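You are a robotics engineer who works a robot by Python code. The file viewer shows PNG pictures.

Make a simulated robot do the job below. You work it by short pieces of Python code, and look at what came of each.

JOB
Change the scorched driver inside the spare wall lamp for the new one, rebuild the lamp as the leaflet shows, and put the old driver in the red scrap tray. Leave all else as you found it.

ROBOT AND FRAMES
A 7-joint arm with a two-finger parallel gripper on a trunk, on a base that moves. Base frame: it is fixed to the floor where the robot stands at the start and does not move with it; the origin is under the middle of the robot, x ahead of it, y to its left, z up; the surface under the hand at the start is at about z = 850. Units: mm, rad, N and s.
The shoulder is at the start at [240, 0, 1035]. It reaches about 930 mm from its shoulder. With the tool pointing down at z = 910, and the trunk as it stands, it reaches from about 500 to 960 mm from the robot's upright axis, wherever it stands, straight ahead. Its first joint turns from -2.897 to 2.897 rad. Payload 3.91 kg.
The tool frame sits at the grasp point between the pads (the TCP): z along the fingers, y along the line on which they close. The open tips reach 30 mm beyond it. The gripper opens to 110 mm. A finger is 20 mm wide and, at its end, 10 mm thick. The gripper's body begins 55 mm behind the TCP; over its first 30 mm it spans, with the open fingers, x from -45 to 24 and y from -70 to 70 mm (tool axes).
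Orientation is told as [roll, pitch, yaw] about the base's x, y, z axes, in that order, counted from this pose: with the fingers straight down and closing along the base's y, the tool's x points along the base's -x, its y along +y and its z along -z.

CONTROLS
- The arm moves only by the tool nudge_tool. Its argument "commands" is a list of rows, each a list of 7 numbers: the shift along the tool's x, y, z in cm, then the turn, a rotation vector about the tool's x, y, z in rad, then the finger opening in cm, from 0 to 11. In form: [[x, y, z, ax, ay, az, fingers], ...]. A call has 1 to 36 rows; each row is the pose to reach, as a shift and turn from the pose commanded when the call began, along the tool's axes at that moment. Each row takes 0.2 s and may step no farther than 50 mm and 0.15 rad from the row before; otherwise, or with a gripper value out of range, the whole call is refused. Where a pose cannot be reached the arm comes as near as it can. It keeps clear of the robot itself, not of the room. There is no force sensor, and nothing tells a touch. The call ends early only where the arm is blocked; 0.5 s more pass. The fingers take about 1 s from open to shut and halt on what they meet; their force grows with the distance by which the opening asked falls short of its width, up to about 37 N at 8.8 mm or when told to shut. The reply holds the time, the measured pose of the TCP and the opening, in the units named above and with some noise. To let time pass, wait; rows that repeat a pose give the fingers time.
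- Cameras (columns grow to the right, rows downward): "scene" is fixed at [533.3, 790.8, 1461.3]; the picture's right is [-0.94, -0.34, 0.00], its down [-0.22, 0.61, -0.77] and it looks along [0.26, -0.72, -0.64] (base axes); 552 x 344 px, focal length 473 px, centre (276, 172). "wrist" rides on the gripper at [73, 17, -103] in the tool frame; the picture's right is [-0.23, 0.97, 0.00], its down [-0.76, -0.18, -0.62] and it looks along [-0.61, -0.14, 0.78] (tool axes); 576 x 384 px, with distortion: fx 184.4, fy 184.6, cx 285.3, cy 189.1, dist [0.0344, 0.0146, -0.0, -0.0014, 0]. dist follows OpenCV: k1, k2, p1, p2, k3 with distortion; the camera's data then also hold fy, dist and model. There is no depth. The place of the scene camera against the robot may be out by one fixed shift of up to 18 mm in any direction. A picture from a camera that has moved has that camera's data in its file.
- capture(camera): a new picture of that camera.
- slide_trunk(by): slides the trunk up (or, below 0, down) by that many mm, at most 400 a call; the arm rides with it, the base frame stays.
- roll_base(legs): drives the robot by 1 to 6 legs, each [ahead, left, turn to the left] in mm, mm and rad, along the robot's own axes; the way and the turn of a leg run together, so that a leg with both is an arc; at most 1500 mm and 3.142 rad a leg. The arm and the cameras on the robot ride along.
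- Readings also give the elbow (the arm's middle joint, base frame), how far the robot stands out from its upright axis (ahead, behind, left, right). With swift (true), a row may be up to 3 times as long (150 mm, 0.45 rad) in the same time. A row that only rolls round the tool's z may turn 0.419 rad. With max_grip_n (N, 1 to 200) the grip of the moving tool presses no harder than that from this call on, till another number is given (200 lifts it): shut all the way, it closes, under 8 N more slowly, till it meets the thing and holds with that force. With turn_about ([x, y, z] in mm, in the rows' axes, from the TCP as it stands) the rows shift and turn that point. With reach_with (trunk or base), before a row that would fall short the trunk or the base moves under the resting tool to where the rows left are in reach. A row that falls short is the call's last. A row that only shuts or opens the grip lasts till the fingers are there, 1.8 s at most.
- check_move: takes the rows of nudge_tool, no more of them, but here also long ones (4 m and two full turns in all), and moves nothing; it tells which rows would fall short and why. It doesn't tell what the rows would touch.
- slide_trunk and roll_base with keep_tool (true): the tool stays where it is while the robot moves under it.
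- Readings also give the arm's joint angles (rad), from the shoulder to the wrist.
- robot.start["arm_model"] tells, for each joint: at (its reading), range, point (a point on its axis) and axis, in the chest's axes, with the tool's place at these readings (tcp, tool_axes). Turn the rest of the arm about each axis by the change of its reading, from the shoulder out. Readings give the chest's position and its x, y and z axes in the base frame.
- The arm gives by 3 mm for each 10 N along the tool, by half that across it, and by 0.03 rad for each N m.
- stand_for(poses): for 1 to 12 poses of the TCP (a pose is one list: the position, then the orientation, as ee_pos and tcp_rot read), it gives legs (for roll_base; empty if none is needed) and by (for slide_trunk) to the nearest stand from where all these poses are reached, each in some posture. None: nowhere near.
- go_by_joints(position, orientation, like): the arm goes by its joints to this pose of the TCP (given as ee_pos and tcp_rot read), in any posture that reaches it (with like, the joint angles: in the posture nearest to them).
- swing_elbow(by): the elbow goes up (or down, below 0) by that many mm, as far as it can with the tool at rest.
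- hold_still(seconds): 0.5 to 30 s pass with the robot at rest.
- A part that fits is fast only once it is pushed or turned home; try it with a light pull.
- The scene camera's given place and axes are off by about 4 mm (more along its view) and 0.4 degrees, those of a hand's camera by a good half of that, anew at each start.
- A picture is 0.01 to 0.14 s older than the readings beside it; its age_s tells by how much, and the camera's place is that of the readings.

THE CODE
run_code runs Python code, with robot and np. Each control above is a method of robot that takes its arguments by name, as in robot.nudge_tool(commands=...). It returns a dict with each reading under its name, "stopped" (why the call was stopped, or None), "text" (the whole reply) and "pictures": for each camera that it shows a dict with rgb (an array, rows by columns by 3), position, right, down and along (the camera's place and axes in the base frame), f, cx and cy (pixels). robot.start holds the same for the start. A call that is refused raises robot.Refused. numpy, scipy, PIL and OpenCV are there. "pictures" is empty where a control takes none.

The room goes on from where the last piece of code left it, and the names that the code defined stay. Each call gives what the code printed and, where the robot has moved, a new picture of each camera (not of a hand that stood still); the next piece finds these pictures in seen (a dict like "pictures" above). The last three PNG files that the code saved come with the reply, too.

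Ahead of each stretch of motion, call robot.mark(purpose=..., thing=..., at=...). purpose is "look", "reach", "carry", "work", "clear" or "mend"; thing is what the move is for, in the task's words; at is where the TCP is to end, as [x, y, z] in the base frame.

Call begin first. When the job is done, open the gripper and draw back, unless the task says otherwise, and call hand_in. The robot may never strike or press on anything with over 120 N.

Request:
begin()

```text
The code runs in /workdir/runs/start0.
clock: 0.0
ee_pos: [555.6, 19.1, 1114.3]
tcp_rot: [0.002, -0.002, -0.001]
grip_width: 109.8
joint angles: [-1.199, 1.89, 0.899, 2.082, 0.923, 1.941, 2.021]
elbow: [386.9, 299.8, 1168.1]
trunk travel left (down, up): [-550.0, 132.0]
robot x, y, heading: [0.6, -1.6, 0.002]
stands out: [604.0, 340.0, 367.0, 340.0]
chest position: [138.7, -0.2, 1034.7]
chest axes: [[1.0, 0.0, 0.0], [0.0, 1.0, 0.0], [0.0, 0.0, 1.0]]
at 0 s; pictures: scene, wrist
```

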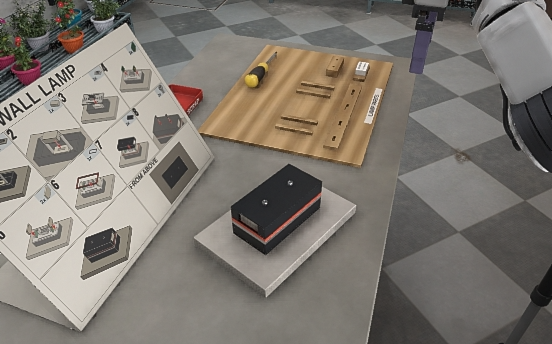

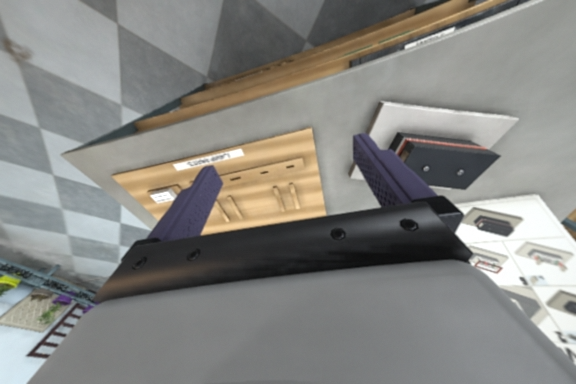

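```python
from PIL import Image
import cv2
print(robot.start.keys())
for k,v in robot.start.items():
    if k not in('pictures',): print(k, v)
for c,p in robot.start['pictures'].items():
    print(c,{k:v for k,v in p.items() if k!='rgb'})
def up(rgb,box,s,name):
    x0,y0,x1,y1=box
    im=Image.fromarray(np.asarray(rgb).astype(np.uint8)).crop(box).resize((int((x1-x0)*s),int((y1-y0)*s)),Image.LANCZOS)
    im.save(name)
S0=robot.start['pictures']['scene']; W0=robot.start['pictures']['wrist']
up(S0['rgb'],(0,20,230,340),4,'a.png')
up(S0['rgb'],(160,30,420,180),5,'b.png')
up(S0['rgb'],(180,150,370,310),6,'c.png')
```

```text
dict_keys(['stopped', 'text', 'clock', 'ee_pos', 'tcp_rot', 'grip_width', 'joint angles', 'elbow', 'trunk travel left (down, up)', 'robot x, y, heading', 'stands out', 'chest position', 'chest axes', 'pictures', 'arm_model'])
stopped None
text clock: 0.0
ee_pos: [555.6, 19.1, 1114.3]
tcp_rot: [0.002, -0.002, -0.001]
grip_width: 109.8
joint angles: [-1.199, 1.89, 0.899, 2.082, 0.923, 1.941, 2.021]
elbow: [386.9, 299.8, 1168.1]
trunk travel left (down, up): [-550.0, 132.0]
robot x, y, heading: [0.6, -1.6, 0.002]
stands out: [604.0, 340.0, 367.0, 340.0]
chest position: [138.7, -0.2, 1034.7]
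chest axes: [[1.0, 0.0, 0.0], [0.0, 1.0, 0.0], [0.0, 0.0, 1.0]]
clock 0.0
ee_pos [555.6, 19.1, 1114.3]
tcp_rot [0.002, -0.002, -0.001]
grip_width 109.8
joint angles [-1.199, 1.89, 0.899, 2.082, 0.923, 1.941, 2.021]
elbow [386.9, 299.8, 1168.1]
trunk travel left (down, up) [-550.0, 132.0]
robot x, y, heading [0.6, -1.6, 0.002]
stands out [604.0, 340.0, 367.0, 340.0]
chest position [138.7, -0.2, 1034.7]
chest axes [[1.0, 0.0, 0.0], [0.0, 1.0, 0.0], [0.0, 0.0, 1.0]]
arm_model {'at': [-1.19939, 1.89019, 0.89937, 2.08218, 0.92276, 1.94046, 2.02074], 'range': [[-2.86234, 2.86234], [-1.15192, 2.16421], [-2.56563, 2.56563], [0.03491, 2.56563], [-2.86234, 2.86234], [-2.00713, 2.00713], [-3.00197, 3.00197]], 'point': [[100.0, 0.0, 100.0], [100.0, 0.0, 0.0], [137.2, 95.6, 33.9], [247.3, 302.1, 133.9], [316.0, 224.5, 195.4], [415.3, 19.0, 283.9], [415.3, 19.0, 213.9]], 'axis': [[0.0, 0.0, -1.0], [0.9318, -0.3629, 0.0], [0.3445, 0.8847, 0.314], [0.6689, 0.0033, -0.7433], [0.4058, -0.8395, 0.3615], [0.9003, 0.4352, 0.0001], [0.0002, -0.0001, -1.0]], 'slides': [False, False, False, False, False, False, False], 'tcp': [415.3, 19.0, 78.9], 'tool_axes': [[-1.0, -0.0003, -0.0002], [-0.0003, 1.0, -0.0001], [0.0002, -0.0001, -1.0]]}
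scene {'position': array([ 533.3,  790.8, 1461.3]), 'right': array([-0.9413, -0.3377,  0.    ]), 'down': array([-0.2173,  0.6058, -0.7654]), 'along': array([ 0.2585, -0.7204, -0.6436]), 'f': 472.6, 'cx': 276.0, 'cy': 172.0, 'age_s': 0.055}
wrist {'position': array([ 482.5,   36.6, 1216.2]), 'right': array([ 2.276e-01,  9.737e-01, -6.000e-04]), 'down': array([ 0.7613, -0.1776,  0.6237]), 'along': array([ 0.6073, -0.1424, -0.7817]), 'f': 184.4, 'cx': 285.3, 'cy': 189.1, 'fy': 184.6, 'dist': array([ 0.0344,  0.0146, -0.    , -0.0014,  0.    ]), 'model': 'radial', 'age_s': 0.021}
at 0 s; pictures: a.png, b.png, c.png
```

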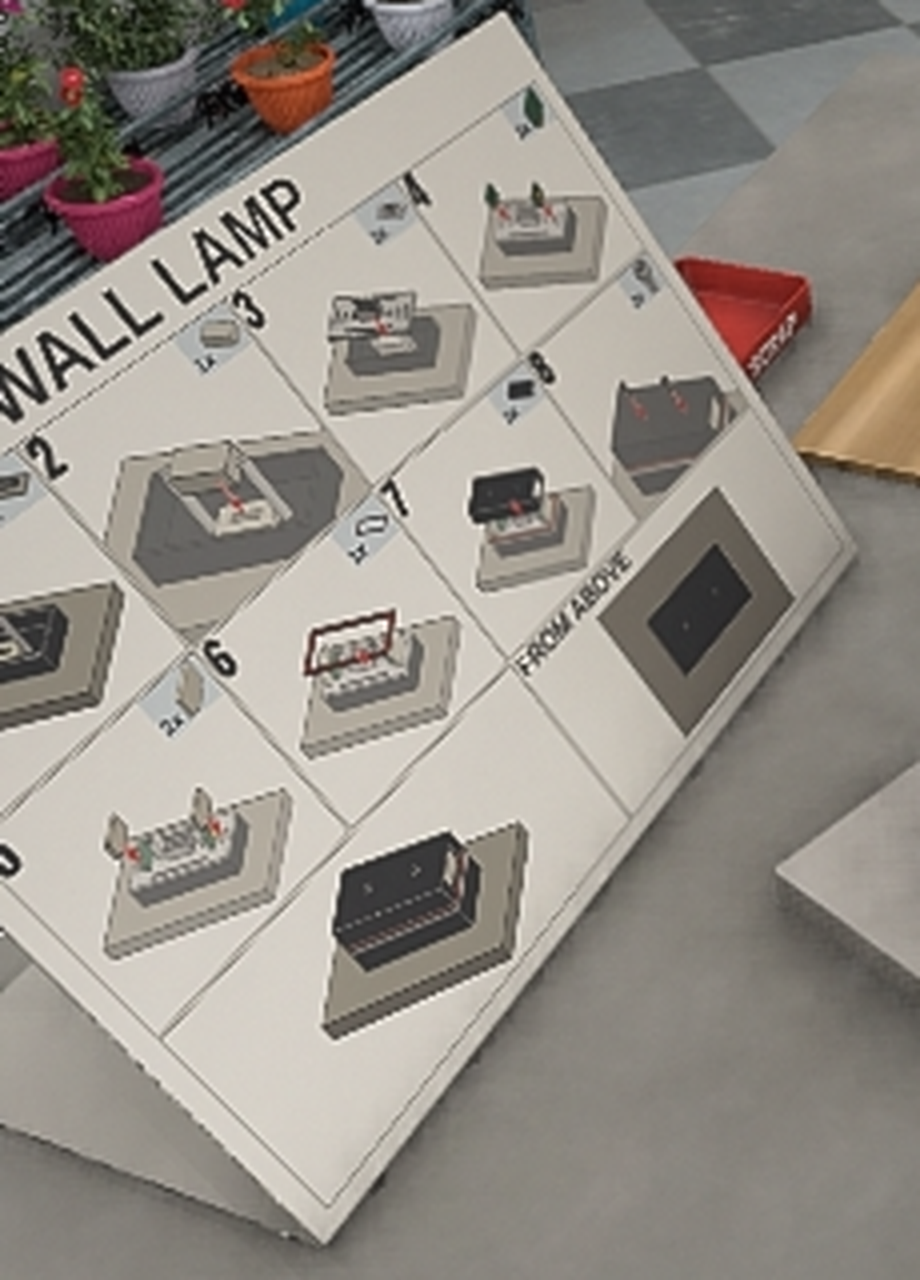

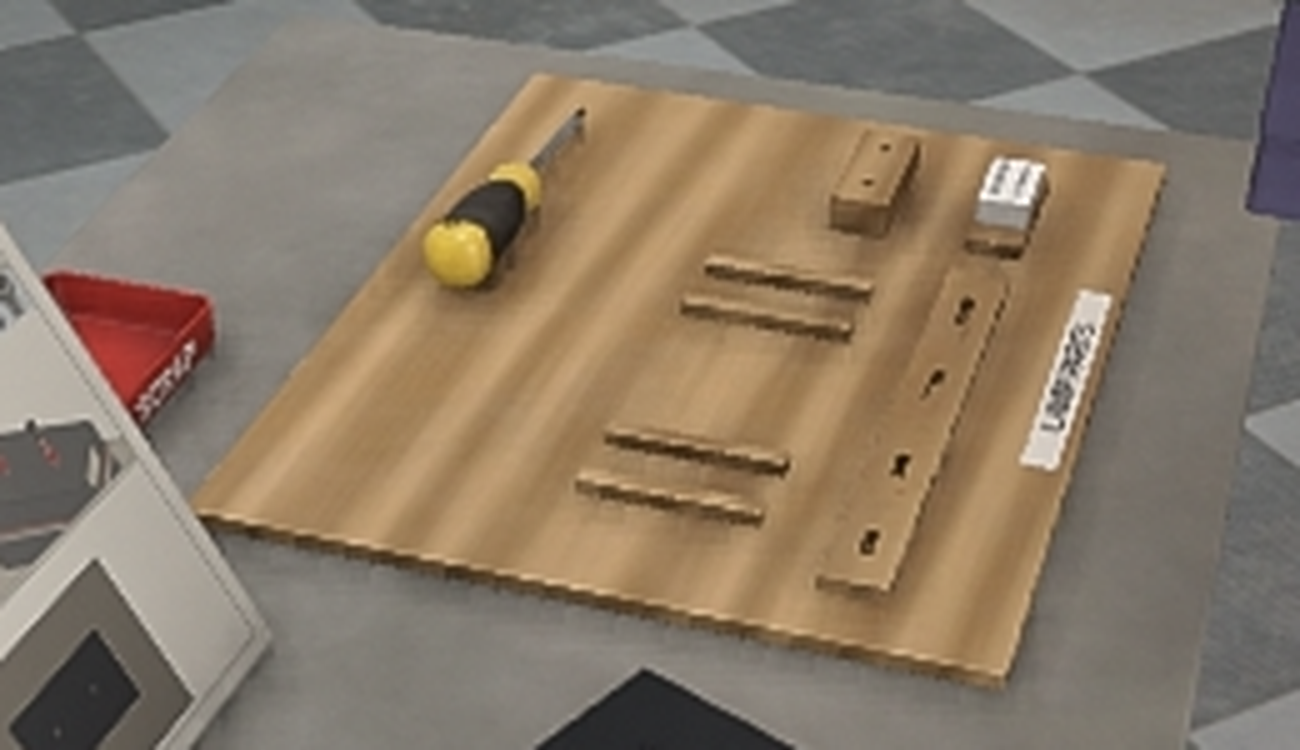

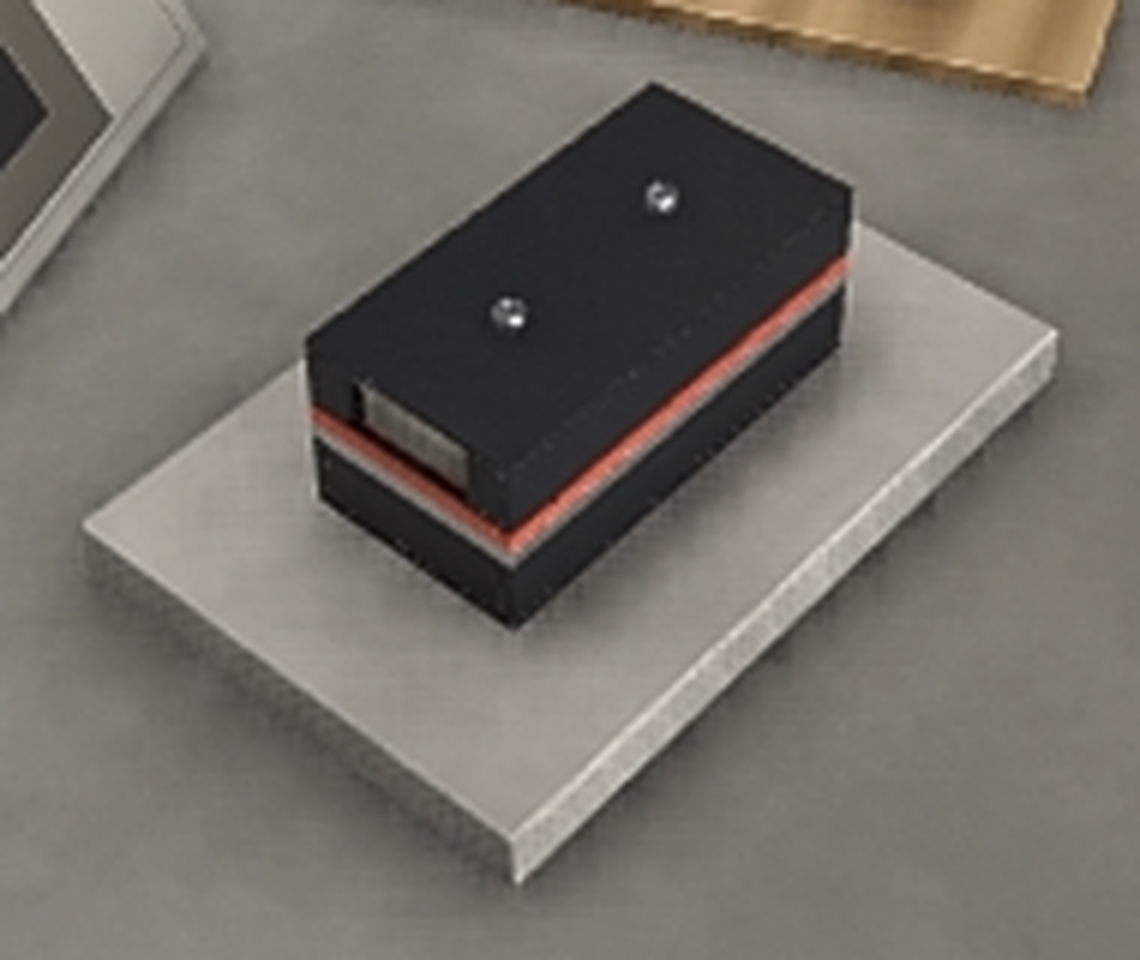

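```python
from scipy.spatial.transform import Rotation as Rot
np.set_printoptions(precision=2,suppress=True,linewidth=160)
def ray(p,u,v):
    if 'dist' in p and p.get('dist') is not None:
        K=np.array([[p['f'],0,p['cx']],[0,p['fy'],p['cy']],[0,0,1]])
        xy=cv2.undistortPointsIter(np.array([[[u,v]]],float),K,np.array(p['dist']),None,None,(cv2.TERM_CRITERIA_COUNT|cv2.TERM_CRITERIA_EPS,100,1e-9))[0,0]
    else: xy=np.array([(u-p['cx'])/p['f'],(v-p['cy'])/p['f']])
    d=np.array(p['along'])+xy[0]*np.array(p['right'])+xy[1]*np.array(p['down'])
    return np.array(p['position'],float),d/np.linalg.norm(d)
def hit(p,u,v,z):
    o,d=ray(p,u,v); return o+d*(z-o[2])/d[2]
def proj(p,X):
    X=np.atleast_2d(np.array(X,float))-p['position']
    z=X@p['along']; x=X@p['right']/z; y=X@p['down']/z
    if p.get('dist') is not None:
        k1,k2,p1,p2,k3=p['dist']; r2=x*x+y*y; c=1+k1*r2+k2*r2**2+k3*r2**3
        x,y=x*c+2*p1*x*y+p2*(r2+2*x*x), y*c+p1*(r2+2*y*y)+2*p2*x*y
        return np.c_[x*p['f']+p['cx'],y*p['fy']+p['cy']]
    return np.c_[x*p['f']+p['cx'],y*p['f']+p['cy']]
def tri(*obs):
    A=np.zeros((3,3));b=np.zeros(3);R=[]
    for p,u,v in obs:
        o,d=ray(p,u,v);M=np.eye(3)-np.outer(d,d);A+=M;b+=M@o;R.append((o,M))
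    X=np.linalg.solve(A,b)
    return X,np.array([np.linalg.norm(M@(X-o)) for o,M in R])
def cap(cam,n=6):
    ps=[robot.capture(camera=cam)['pictures'][cam] for i in range(n)]
    p=dict(ps[-1]); p['rgb']=np.mean([q['rgb'].astype(float) for q in ps],0)
    for k in('position','right','down','along'): p[k]=np.mean([q[k] for q in ps],0)
    return p
r=robot.capture(camera='scene'); print(r['text'], r.keys())
S0=cap('scene',12); W0=cap('wrist',12)
print(W0['position'],W0['along'])
up(W0['rgb'],(340,80,576,330),5,'a.png')
up(W0['rgb'],(100,110,340,250),5,'b.png')
up(S0['rgb'],(0,0,552,344),2.5,'c.png')
for n,(u,v) in dict(plate1=(194,237),plate2=(265.6,290),plate3=(356,205),b1=(199,132),b2=(361,166),b3=(393,62),b4=(266,45),leaf1=(81,331),leaf2=(215,157),tray=(203,95)).items(): print(n,hit(S0,u,v,850))
```

```text
taken dict_keys(['stopped', 'text', 'taken', 'pictures'])
[ 482.5   36.6 1216.2] [ 0.61 -0.14 -0.78]
plate1 [853.24 318.58 850.  ]
plate2 [698.05 379.43 850.  ]
plate3 [606.96 145.98 850.  ]
b1 [987.7   33.93 850.  ]
b2 [621.98  30.07 850.  ]
b3 [ 633.17 -450.33  850.  ]
b4 [1003.46 -432.1   850.  ]
leaf1 [922.55 534.88 850.  ]
leaf2 [915.19 103.76 850.  ]
tray [1050.83 -112.72  850.  ]
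at 0 s; pictures: a.png, b.png, c.png
```

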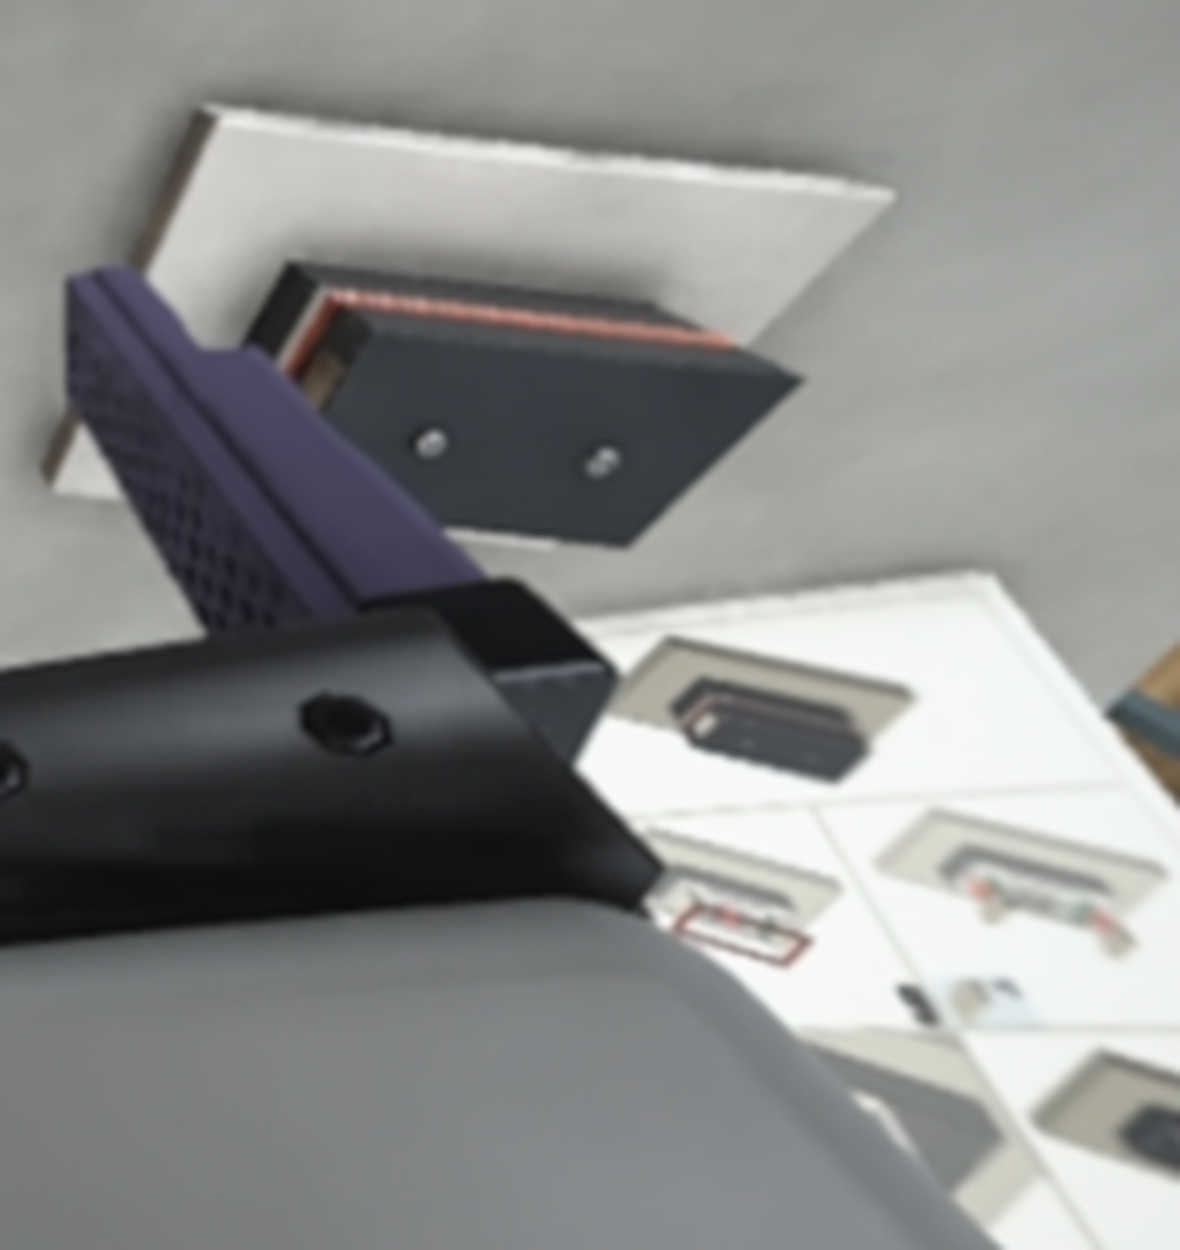

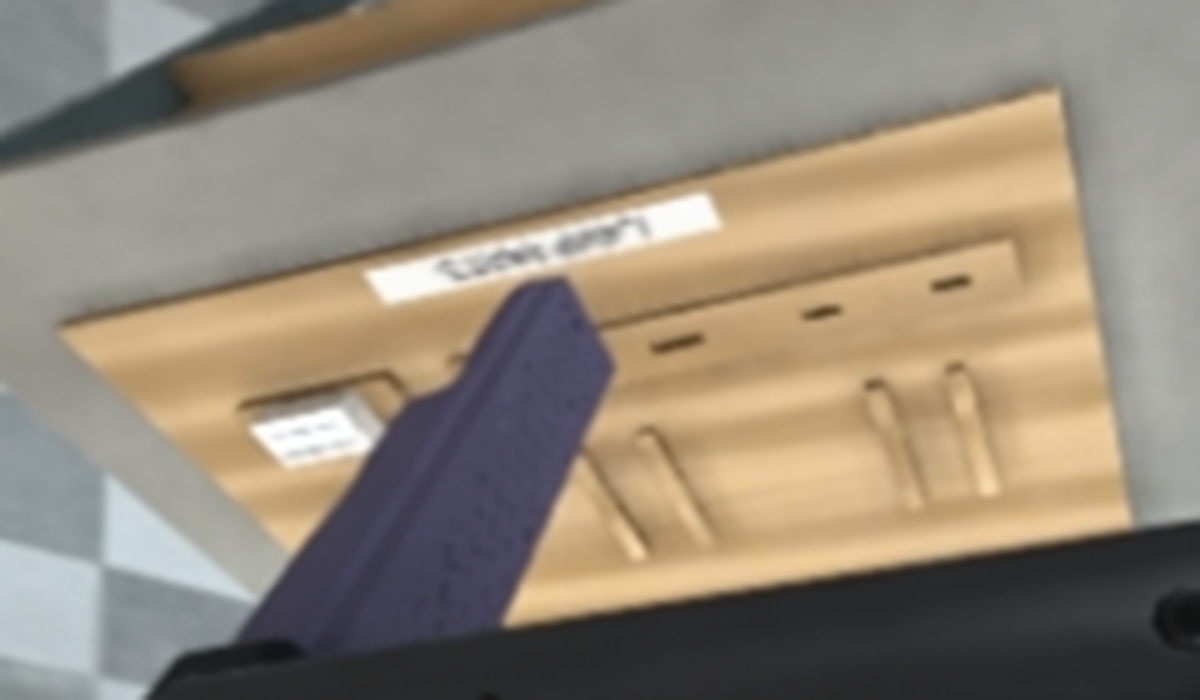

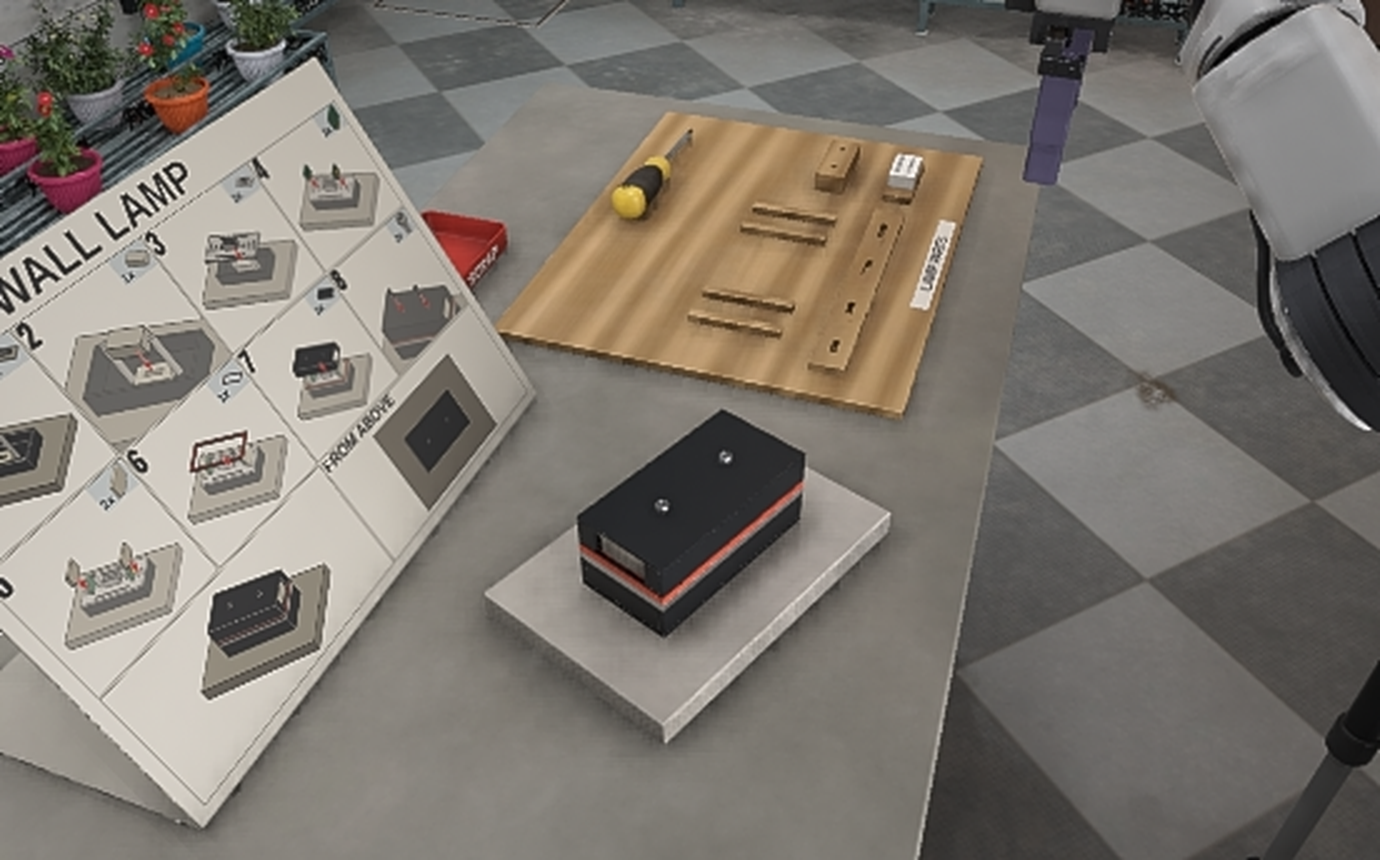

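```python
# leaflet plane
A=hit(S0,81,330.5,850); B=hit(S0,214,158,850)
# top right corner
o,d=ray(S0,127,23.5)
e=(B-A)/np.linalg.norm(B-A)
t=((B-o)@e)/(d@e); C=o+t*d
print(A,B,C,np.linalg.norm(C-B))
def rect(p,O,ex,ey,w,h,s,name=None,interp=cv2.INTER_CUBIC):
    xs,ys=np.meshgrid(np.arange(int(w*s))/s,np.arange(int(h*s))/s)
    X=np.array(O)+xs.reshape(-1,1)*np.array(ex)+ys.reshape(-1,1)*np.array(ey)
    uv=proj(p,X).astype(np.float32)
    im=cv2.remap(np.asarray(p['rgb']).astype(np.float32),uv[:,0].reshape(xs.shape),uv[:,1].reshape(xs.shape),interp)
    im=np.clip(im,0,255).astype(np.uint8)
    if name: Image.fromarray(im).save(name)
    return im
ey=(B-C)/np.linalg.norm(B-C)
LEAF=(C-e*440,e,ey)
rect(S0,*LEAF,445,np.linalg.norm(C-B)+5,3.4,'a.png')
def s6(u,v): return (S0,180+u/6-0.5,150+v/6-0.5)
def wa(u,v): return (W0,340+u/5-0.5,80+v/5-0.5)
def wb(u,v): return (W0,100+u/5-0.5,110+v/5-0.5)
def sb(u,v): return (S0,160+u/5-0.5,30+v/5-0.5)
print('screwA',tri(s6(660,195),wa(430,443)))
print('screwB',tri(s6(508,313),wa(603,461)))
print('cover',tri(s6(512,468),wa(805,378)))
print('cover',tri(s6(307,343),wa(630,547)))
print('cover',tri(s6(853,188),wa(368,320)))
print('plate',tri(s6(513,843),wa(897,196)))
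print('plate',tri(s6(1058,332),wa(220,115)))
print('board',tri(sb(1004,680),wb(1060,90)))
print('board',tri(sb(1166,165),wb(60,326)))
print('slot1',tri(sb(869,542),wb(951,284)))
print('slot2',tri(sb(900,465),wb(821,313)))
print('slot3',tri(sb(933,381),wb(678,344)))
```

```text
[923.05 534.21 850.  ] [915.7  107.52 850.  ] [1065.03  104.94 1117.56] 306.42071018906574
screwA (array([708.32, 230.17, 943.26]), array([3.21, 3.21]))
screwB (array([731.1 , 287.53, 942.05]), array([3.63, 3.63]))
cover (array([711.96, 336.14, 939.16]), array([2.96, 2.96]))
cover (array([778.42, 312.54, 938.44]), array([3.4, 3.4]))
cover (array([659.1 , 204.34, 938.63]), array([4.13, 4.13]))
plate (array([690.17, 397.86, 875.86]), array([1.72, 1.72]))
plate (array([602.27, 177.8 , 879.86]), array([1.48, 1.48]))
board (array([619.19,  55.43, 870.52]), array([1.48, 1.48]))
board (array([ 624.54, -372.17,  884.17]), array([3.89, 3.89]))
slot1 (array([688.82,  -2.25, 879.83]), array([2.74, 2.74]))
slot2 (array([689.96, -60.45, 880.83]), array([2.94, 2.94]))
slot3 (array([ 690.66, -126.46,  883.56]), array([3.81, 3.81]))
at 0 s; pictures: a.png
```

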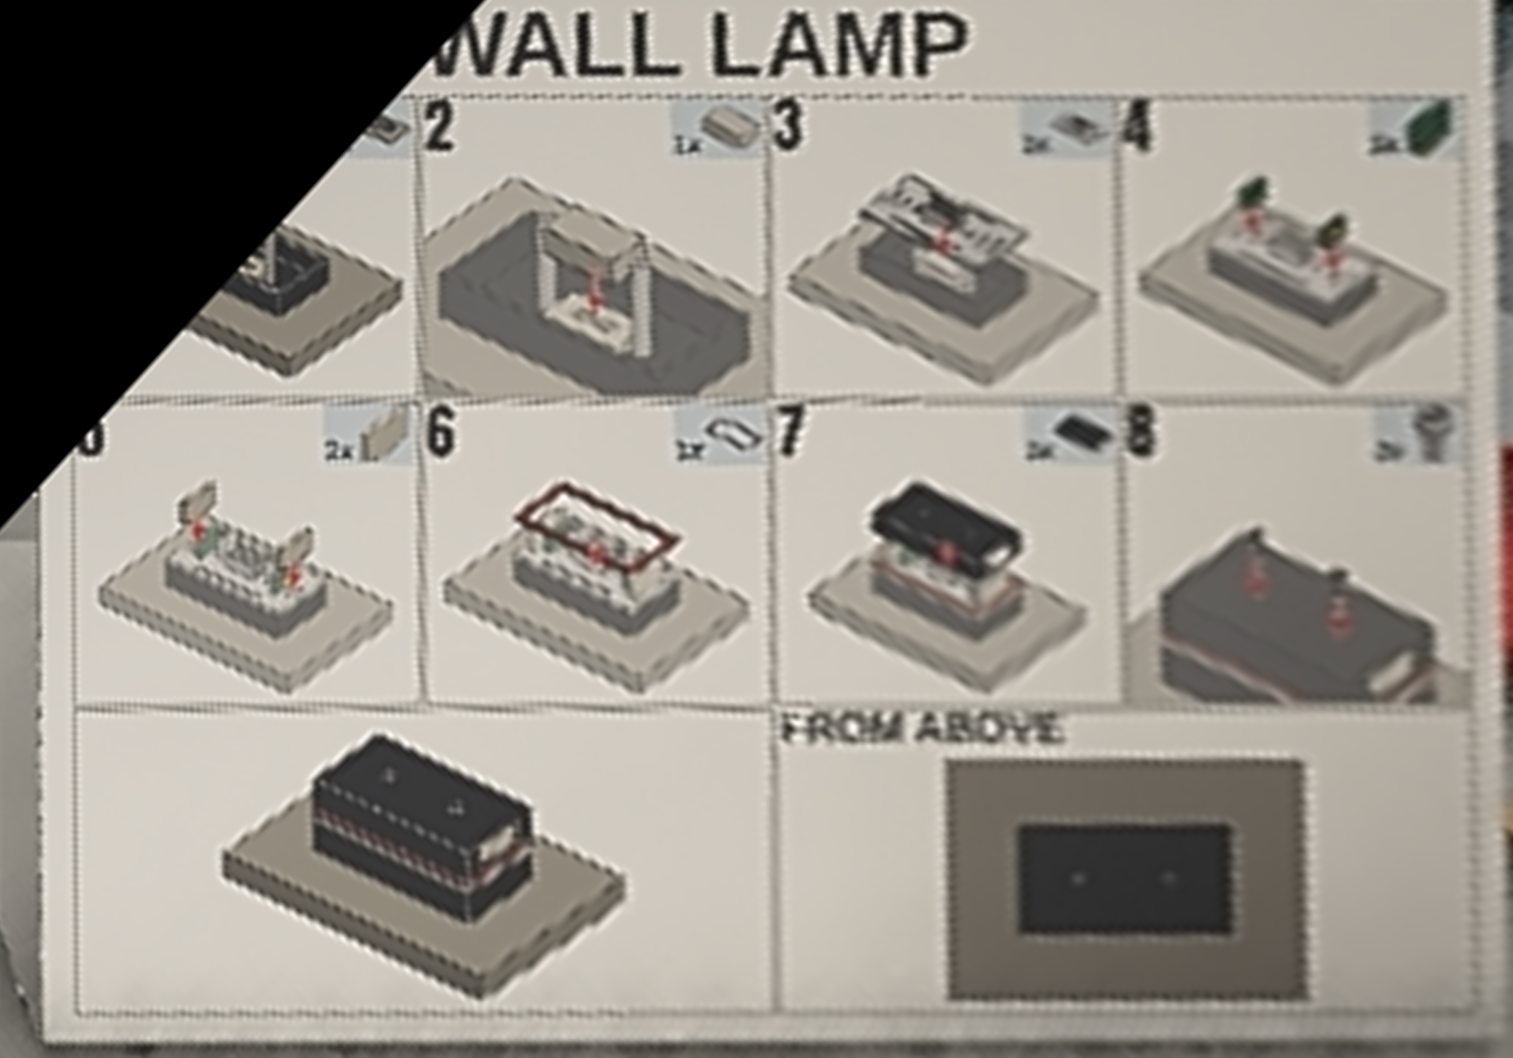

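```python
rect(S0,(1150,450,858),(0,-1,0),(-1,0,0),900,620,1.7,'a.png')
up(S0['rgb'],(235,40,290,100),16,'b.png')
AM=robot.start['arm_model']
R0=np.diag([-1.,1,-1])
def Rrpy(rpy): return Rot.from_euler('xyz',rpy).as_matrix()@R0
def rpyR(R): return Rot.from_matrix(R@R0.T).as_euler('xyz')
def Rz(a): return Rot.from_rotvec([0,0,a]).as_matrix()
def Ry(a): return Rot.from_rotvec([0,a,0]).as_matrix()
def Rx(a): return Rot.from_rotvec([a,0,0]).as_matrix()
D=np.pi/180
QA=np.array(AM['at']);QP=np.array(AM['point']);QX=np.array(AM['axis']);QX/=np.linalg.norm(QX,axis=1)[:,None];QR=np.array(AM['range'])
def fk(q,chest=np.zeros(3),Rc=np.eye(3),full=False):
    R=Rc.copy();t=np.array(chest,float);pts=[];axs=[]
    for i in range(7):
        pts.append(R@QP[i]+t);axs.append(R@QX[i])
        Ri=Rot.from_rotvec(QX[i]*(q[i]-QA[i])).as_matrix()
        t=t+R@(QP[i]-Ri@QP[i]);R=R@Ri
    p=R@np.array(AM['tcp'])+t;Rt=R@np.array(AM['tool_axes']).T
    return (p,Rt,np.array(pts),np.array(axs)) if full else (p,Rt)
print(fk(np.zeros(7),full=True))
print(fk(QA,[138.7,-.2,1034.7],full=True))
for i in range(3):
    p=robot.capture(camera='wrist')['pictures']['wrist']; print(np.array2string(np.r_[p['position'],p['along'],p['right']],precision=5))
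print(robot.check_move(commands=[[-10,10,5,0,0,-1,11]]))
```

```text
(array([ 100.05,    0.13, -925.1 ]), array([[-1.,  0.,  0.],
       [ 0.,  1.,  0.],
       [-0.,  0., -1.]]), array([[ 100.  ,    0.  ,  100.  ],
       [ 100.  ,    0.  ,    0.  ],
       [  99.98,    0.03, -108.04],
       [ 135.31,    0.04, -360.06],
       [ 100.08,    0.05, -475.31],
       [ 100.07,    0.1 , -720.1 ],
       [ 100.08,    0.11, -790.1 ]]), array([[ 0.,  0., -1.],
       [ 0., -1.,  0.],
       [ 0.,  0., -1.],
       [ 0., -1., -0.],
       [ 0.,  0., -1.],
       [ 0., -1., -0.],
       [ 0.,  0., -1.]]))
(array([ 554. ,   18.8, 1113.6]), array([[-1., -0.,  0.],
       [-0.,  1., -0.],
       [-0., -0., -1.]]), array([[ 238.7,   -0.2, 1134.7],
       [ 238.7,   -0.2, 1034.7],
       [ 275.9,   95.4, 1068.6],
       [ 386. ,  301.9, 1168.6],
       [ 454.7,  224.3, 1230.1],
       [ 554. ,   18.8, 1318.6],
       [ 554. ,   18.8, 1248.6]]), array([[ 0.  ,  0.  , -1.  ],
       [ 0.93, -0.36,  0.  ],
       [ 0.34,  0.88,  0.31],
       [ 0.67,  0.  , -0.74],
       [ 0.41, -0.84,  0.36],
       [ 0.9 ,  0.44,  0.  ],
       [ 0.  , -0.  , -1.  ]]))
[ 482.5      36.6    1216.2       0.6073   -0.1424   -0.7817    0.2276    0.9737   -0.0006]
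[ 482.5      36.6    1216.2       0.6073   -0.1424   -0.7817    0.2276    0.9737   -0.0006]
[ 482.5      36.6    1216.2       0.6073   -0.1424   -0.7817    0.2276    0.9737   -0.0006]
{'stopped': None, 'text': 'every row is in reach', 'every row is in reach': '', 'pictures': {}}
at 0 s; pictures: scene, wrist, a.png, b.png
```

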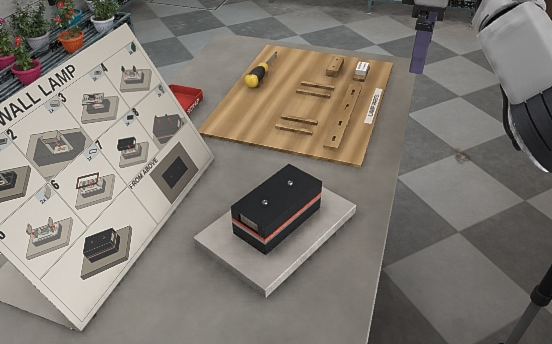

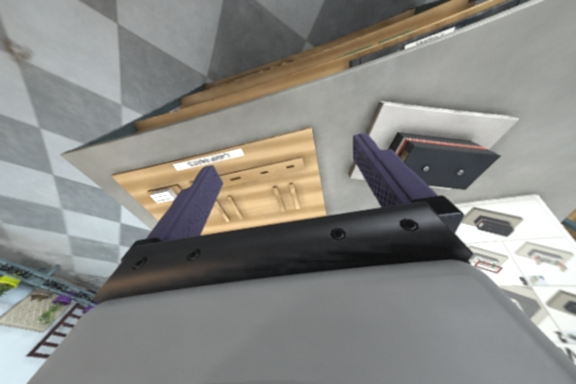

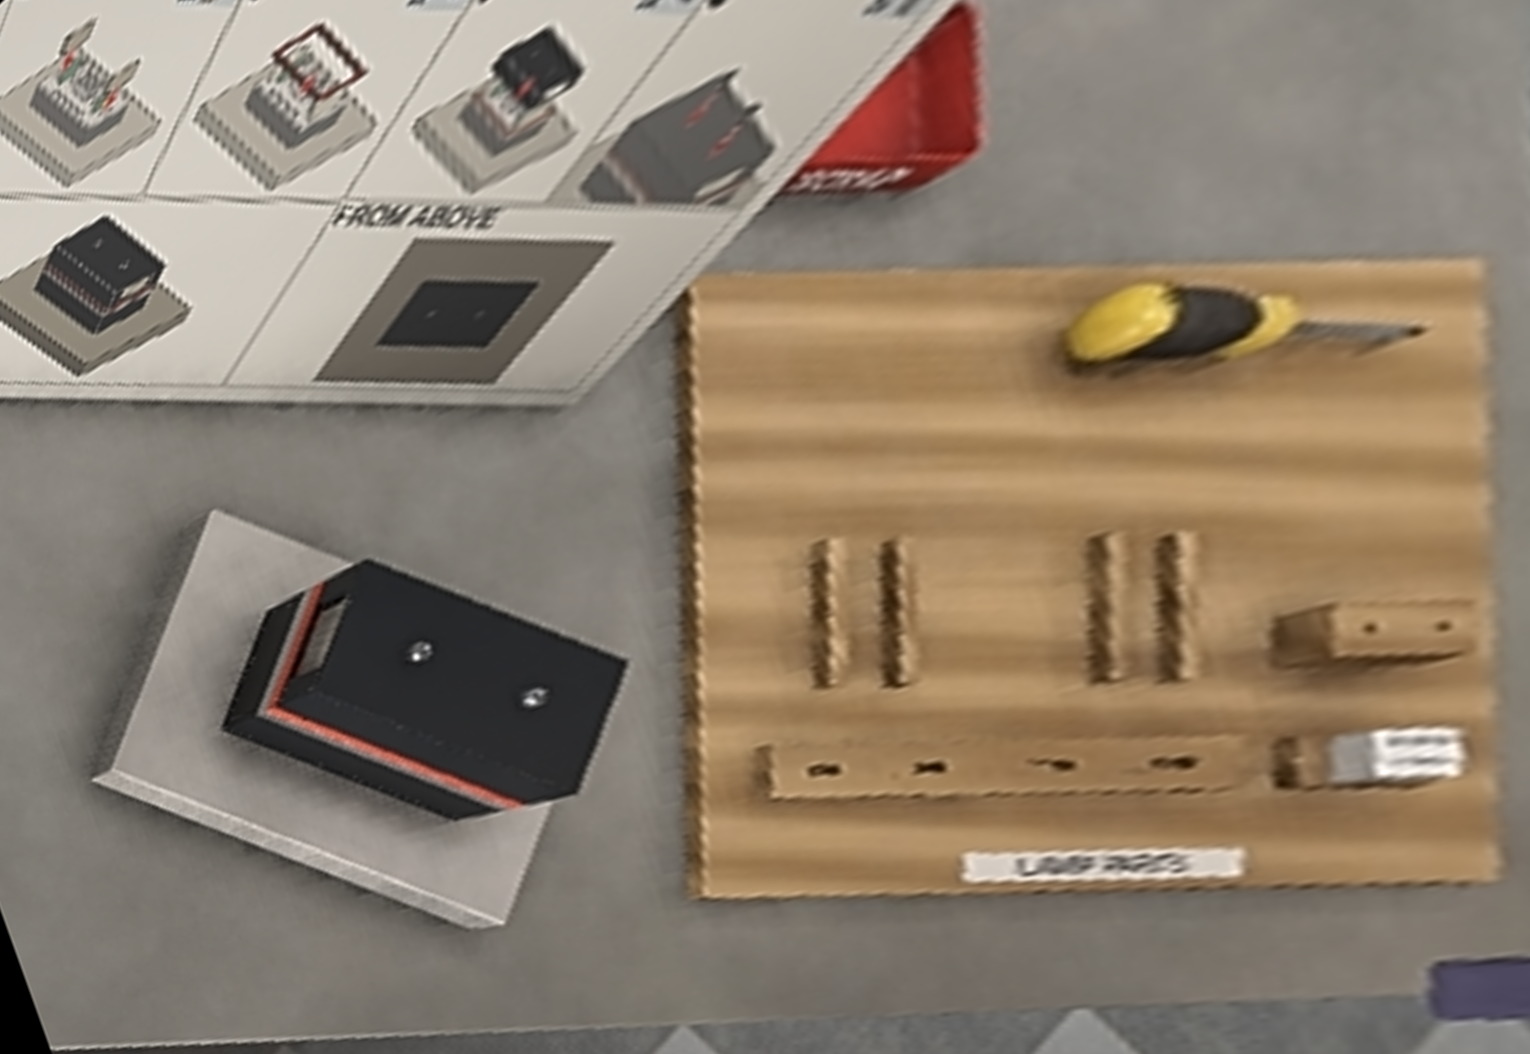

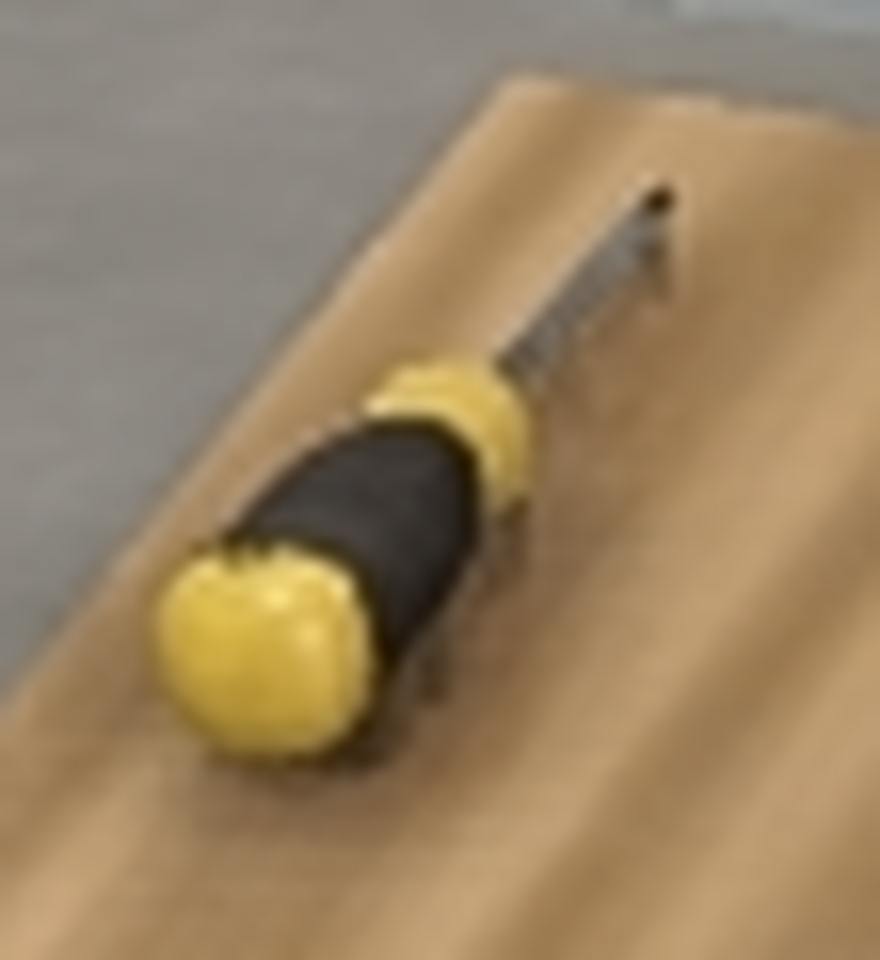

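```python
from scipy.optimize import least_squares
def ikstep(q,p,R,chest,Rc=np.eye(3),it=60,null=0.0):
    q=np.array(q,float)
    for k in range(it):
        pp,RR,pts,ax=fk(q,chest,Rc,True)
        e=np.r_[(p-pp)/300,Rot.from_matrix(R@RR.T).as_rotvec()]
        J=np.r_[np.cross(ax,pp-pts).T/300,ax.T]
        mid=QR.mean(1);half=(QR[:,1]-QR[:,0])/2
        g=-((q-mid)/half)**7/half
        Jp=J.T@np.linalg.inv(J@J.T+1e-4*np.eye(6))
        dq=Jp@e+(np.eye(7)-Jp@J)@g*null*(k<it-8)
        dq*=min(1,0.3/max(1e-9,abs(dq).max()))
        q=np.clip(q+dq,QR[:,0],QR[:,1])
    pp,RR,pts,ax=fk(q,chest,Rc,True)
    return q,np.linalg.norm(p-pp),np.linalg.norm(Rot.from_matrix(R@RR.T).as_rotvec()),pts[3]
al=28*D
# screwdriver grasp: tool z toward -y and down, camera up
def Rsd(al,az=-np.pi/2):
    h=np.array([np.cos(az),np.sin(az),0]);z=h*np.cos(al)+np.array([0,0,-np.sin(al)]);x=h*np.sin(al)+np.array([0,0,np.cos(al)])
    return np.c_[x,np.cross(z,x),z]
for bx in(100,150):
    ch=np.array([138.7+bx,0,1160])
    print('base',bx)
    for n,p,R in [('lamp',[720,260,900],Rz(68*D)@R0),('lamp-22',[720,260,900],Rz(-22*D)@R0),('sd',[965,-200,885],Rsd(al)),('tray',[1090,-40,900],R0),('drv',[690,-320,890],R0),('slot',[690,0,890],Rz(-90*D)@R0),('slot+',[690,0,890],Rz(90*D)@R0)]:
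        print(n,*ikstep(QA,np.array(p,float),R,ch,null=0.3))
    q=QA
    for yaw in range(-90,271,30):
        R=Rz(yaw*D)@Ry(-al)@R0   # shaft tilted to tool +x
        s=np.array([np.sin(al),0,np.cos(al)])
        if (R@s)[2]>-0.99: R=Rz(yaw*D)@Ry(al)@R0
        tipT=np.array([0,0,15])+150*s
        q,e1,e2,el=ikstep(q,np.array([720,260,943])-R@tipT,R,ch,null=0.3)
        print(yaw,q,round(e1,1),round(e2,3),el)
```

```text
base 100
lamp [-1.56  1.58  1.72  1.94  1.62  1.43  1.57] 1.1368683772161603e-13 3.2105658605895086e-16 [ 376.43  359.81 1158.33]
lamp-22 [-1.56  1.63  1.75  1.94  1.58  1.38  3.  ] 0.007479105307912456 0.14092131254261478 [ 379.03  359.27 1173.76]
sd [-0.54  1.2   1.49  1.09  0.88  1.03  1.39] 3.639754730461873e-13 6.624460873443409e-16 [ 645.17  142.53 1030.96]
tray [0.04 1.49 1.58 0.03 1.56 1.49 3.  ] 33.04889037788021 0.06914052418113459 [ 696.2   -48.   1132.08]
drv [-0.19  1.59  1.75  1.89  1.61  1.39  1.45] 2.0495186137532011e-13 1.022997598781622e-15 [ 698.73   35.63 1160.6 ]
slot [-1.08  1.81  1.89  2.3   1.6   1.17  3.  ] 0.025260019881177875 0.5192958838331375 [ 534.51  294.56 1236.07]
slot+ [-1.14  1.6   1.79  2.3   1.69  1.39  0.4 ] 4.687428401686771e-13 6.743875584659661e-17 [ 521.1   312.42 1163.83]
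-90 [-1.22  1.2   0.7   1.45  1.28  2.01  3.  ] 77.1 1.351 [ 479.43  316.43 1055.33]
-60 [-1.42  1.14  0.77  1.81  1.46  2.01  3.  ] 12.6 0.847 [ 414.15  329.81 1031.84]
-30 [-1.63  1.25  0.97  2.01  1.51  1.76  3.  ] 0.0 0.354 [ 346.47  349.42 1066.54]
0 [-1.8   1.58  1.21  2.16  1.54  1.41  2.77] 0.0 0.0 [ 287.34  357.84 1174.21]
30 [-1.75  1.71  1.26  2.23  1.69  1.48  2.11] 0.0 0.0 [ 306.93  355.34 1220.15]
60 [-1.63  1.83  1.33  2.19  1.71  1.64  1.52] 0.0 0.0 [ 353.64  346.99 1261.31]
90 [-1.48  1.94  1.43  2.06  1.59  1.78  1.01] 0.0 0.0 [ 402.42  329.78 1294.45]
120 [-1.37  2.01  1.55  1.88  1.41  1.88  0.58] 0.0 0.0 [ 439.71  312.18 1312.41]
150 [-1.29  2.03  1.65  1.69  1.21  1.93  0.18] 0.0 0.0 [ 461.28  301.95 1317.13]
180 [-1.28  2.02  1.7   1.55  1.02  1.94 -0.22] 0.0 0.0 [ 464.93  303.65 1310.84]
210 [-1.34  1.96  1.67  1.48  0.87  1.9  -0.67] 0.0 0.0 [ 447.79  317.69 1294.39]
240 [-1.46  1.88  1.56  1.52  0.82  1.8  -1.16] 0.0 0.0 [ 410.55  337.52 1268.68]
270 [-1.6   1.78  1.44  1.64  0.87  1.64 -1.68] 0.0 0.0 [ 361.78  352.53 1237.97]
base 150
lamp [-1.7   1.59  1.73  2.08  1.64  1.42  1.57] 3.410605131648481e-13 5.772032187390785e-16 [ 377.29  361.61 1160.42]
lamp-22 [-1.69  1.66  1.77  2.08  1.59  1.35  3.  ] 0.006960578109919626 0.133688458708618 [ 381.74  360.93 1183.95]
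sd [-0.69  1.17  1.56  1.36  0.95  0.93  1.28] 2.7847474288855413e-13 2.8403580279410745e-16 [ 667.85  183.43 1021.  ]
tray [-0.27  1.51  1.64  0.65  1.56  1.48  2.76] 2.5421149729252077e-13 8.622347387517498e-16 [ 744.34   61.95 1135.97]
drv [-0.18  1.6   1.76  2.01  1.63  1.39  1.3 ] 2.3437142008433856e-13 4.322263060174007e-16 [ 749.2    30.4  1162.57]
slot [-1.1   1.93  1.95  2.46  1.63  1.05  3.  ] 0.013848021941926135 0.41527737365101575 [ 571.31  290.28 1275.26]
slot+ [-1.21  1.61  1.81  2.46  1.73  1.39  0.32] 3.457650183405701e-13 6.27538666029508e-16 [ 547.49  325.04 1165.06]
-90 [-1.26  1.14  0.63  1.54  1.18  2.01  3.  ] 101.4 1.287 [ 512.28  316.39 1035.44]
-60 [-1.5   1.09  0.73  1.91  1.38  2.01  3.  ] 27.4 0.82 [ 435.59  328.3  1015.38]
-30 [-1.71  1.17  0.9   2.12  1.49  1.86  3.  ] 0.0 0.349 [ 369.7   340.16 1038.27]
0 [-1.94  1.53  1.16  2.27  1.5   1.45  2.8 ] 0.0 0.0 [ 289.39  347.89 1160.87]
30 [-1.9   1.69  1.21  2.35  1.64  1.47  2.14] 0.0 0.0 [ 304.24  347.28 1216.14]
60 [-1.77  1.83  1.27  2.32  1.67  1.64  1.52] 0.0 0.0 [ 352.78  345.45 1261.33]
90 [-1.63  1.94  1.37  2.2   1.56  1.78  1.  ] 0.0 0.0 [ 405.15  334.59 1296.64]
120 [-1.51  2.01  1.48  2.04  1.39  1.87  0.55] 0.0 0.0 [ 444.33  322.07 1315.13]
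150 [-1.44  2.03  1.58  1.86  1.2   1.92  0.14] 0.0 0.0 [ 465.42  315.5  1319.59]
180 [-1.44  2.01  1.62  1.72  1.01  1.93 -0.27] 0.0 0.0 [ 467.17  318.44 1312.74]
210 [-1.5   1.96  1.6   1.66  0.87  1.89 -0.71] 0.0 0.0 [ 448.24  330.12 1295.54]
240 [-1.61  1.87  1.52  1.68  0.81  1.79 -1.18] 0.0 0.0 [ 410.36  344.27 1269.1 ]
270 [-1.75  1.77  1.41  1.78  0.85  1.64 -1.68] 0.0 0.0 [ 361.79  352.27 1237.94]
at 0 s; pictures: none, as the robot has not moved
```

```python
print([hit(W0,u,v,850) for u,v in[(63,153),(200,118),(350,69),(500,16)]])
LOG=[];PICS={}
def note(r):
    global LAST
    LAST=r
    w=r.get('pictures',{}).get('wrist')
    if w is None: w=robot.capture(camera='wrist')['pictures']['wrist']
    LOG.append((np.array(r['ee_pos']),np.array(r['tcp_rot']),{k:w[k] for k in('position','right','down','along')},np.array(r['joint angles'])))
    print('t',r['clock'],'ee',r['ee_pos'],'rot',r['tcp_rot'],'grip',r['grip_width'],'q',r['joint angles'],'stopped',r['stopped'])
    return r
note(robot.start)
PICS['S0']=S0;PICS['W0']=W0
robot.mark(purpose='reach',thing='spare wall lamp',at=[695,19,1114])
r=note(robot.roll_base(legs=[[140,0,0]])); print(r['text'])
r=note(robot.slide_trunk(by=120,keep_tool=True)); print(r['text'])
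PICS['W1']=cap('wrist');PICS['S1']=cap('scene')
up(PICS['W1']['rgb'],(0,0,576,260),2.7,'a.png')
```

```text
[array([ 569.63, -455.84,  850.  ]), array([ 559.78, -149.81,  850.  ]), array([544.79, 131.63, 850.  ]), array([539.2 , 325.35, 850.  ])]
t 0.0 ee [555.6, 19.1, 1114.3] rot [0.002, -0.002, -0.001] grip 109.8 q [-1.199, 1.89, 0.899, 2.082, 0.923, 1.941, 2.021] stopped None
t 1.6 ee [695.3, 19.2, 1114.0] rot [0.002, -0.002, -0.001] grip 109.8 q [-1.199, 1.89, 0.899, 2.082, 0.923, 1.941, 2.021] stopped None
clock: 1.6
ee_pos: [695.3, 19.2, 1114.0]
tcp_rot: [0.002, -0.002, -0.001]
grip_width: 109.8
joint angles: [-1.199, 1.89, 0.899, 2.082, 0.923, 1.941, 2.021]
elbow: [528.1, 301.1, 1169.3]
trunk travel left (down, up): [-550.0, 132.0]
robot x, y, heading: [137.5, -2.3, -0.006]
stands out: [604.0, 340.0, 367.0, 340.0]
chest position: [279.2, -0.5, 1035.8]
chest axes: [[1.0, 0.0, -0.0003], [0.0, 1.0, 0.0], [0.0003, 0.0, 1.0]]
t 3.9 ee [695.8, 19.4, 1113.6] rot [0.002, -0.002, -0.001] grip 109.8 q [-1.241, 1.728, 1.11, 2.306, 1.136, 1.794, 1.99] stopped None
clock: 3.9
ee_pos: [695.8, 19.4, 1113.6]
tcp_rot: [0.002, -0.002, -0.001]
grip_width: 109.8
joint angles: [-1.241, 1.728, 1.11, 2.306, 1.136, 1.794, 1.99]
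elbow: [526.6, 325.2, 1225.3]
trunk travel left (down, up): [-670.0, 12.0]
robot x, y, heading: [142.5, -0.4, -0.002]
stands out: [603.0, 340.0, 388.0, 340.0]
chest position: [279.9, 1.3, 1151.6]
chest axes: [[1.0, 0.0, -0.0001], [0.0, 1.0, 0.0], [0.0001, 0.0, 1.0]]
at 4 s; pictures: scene, wrist, a.png
```

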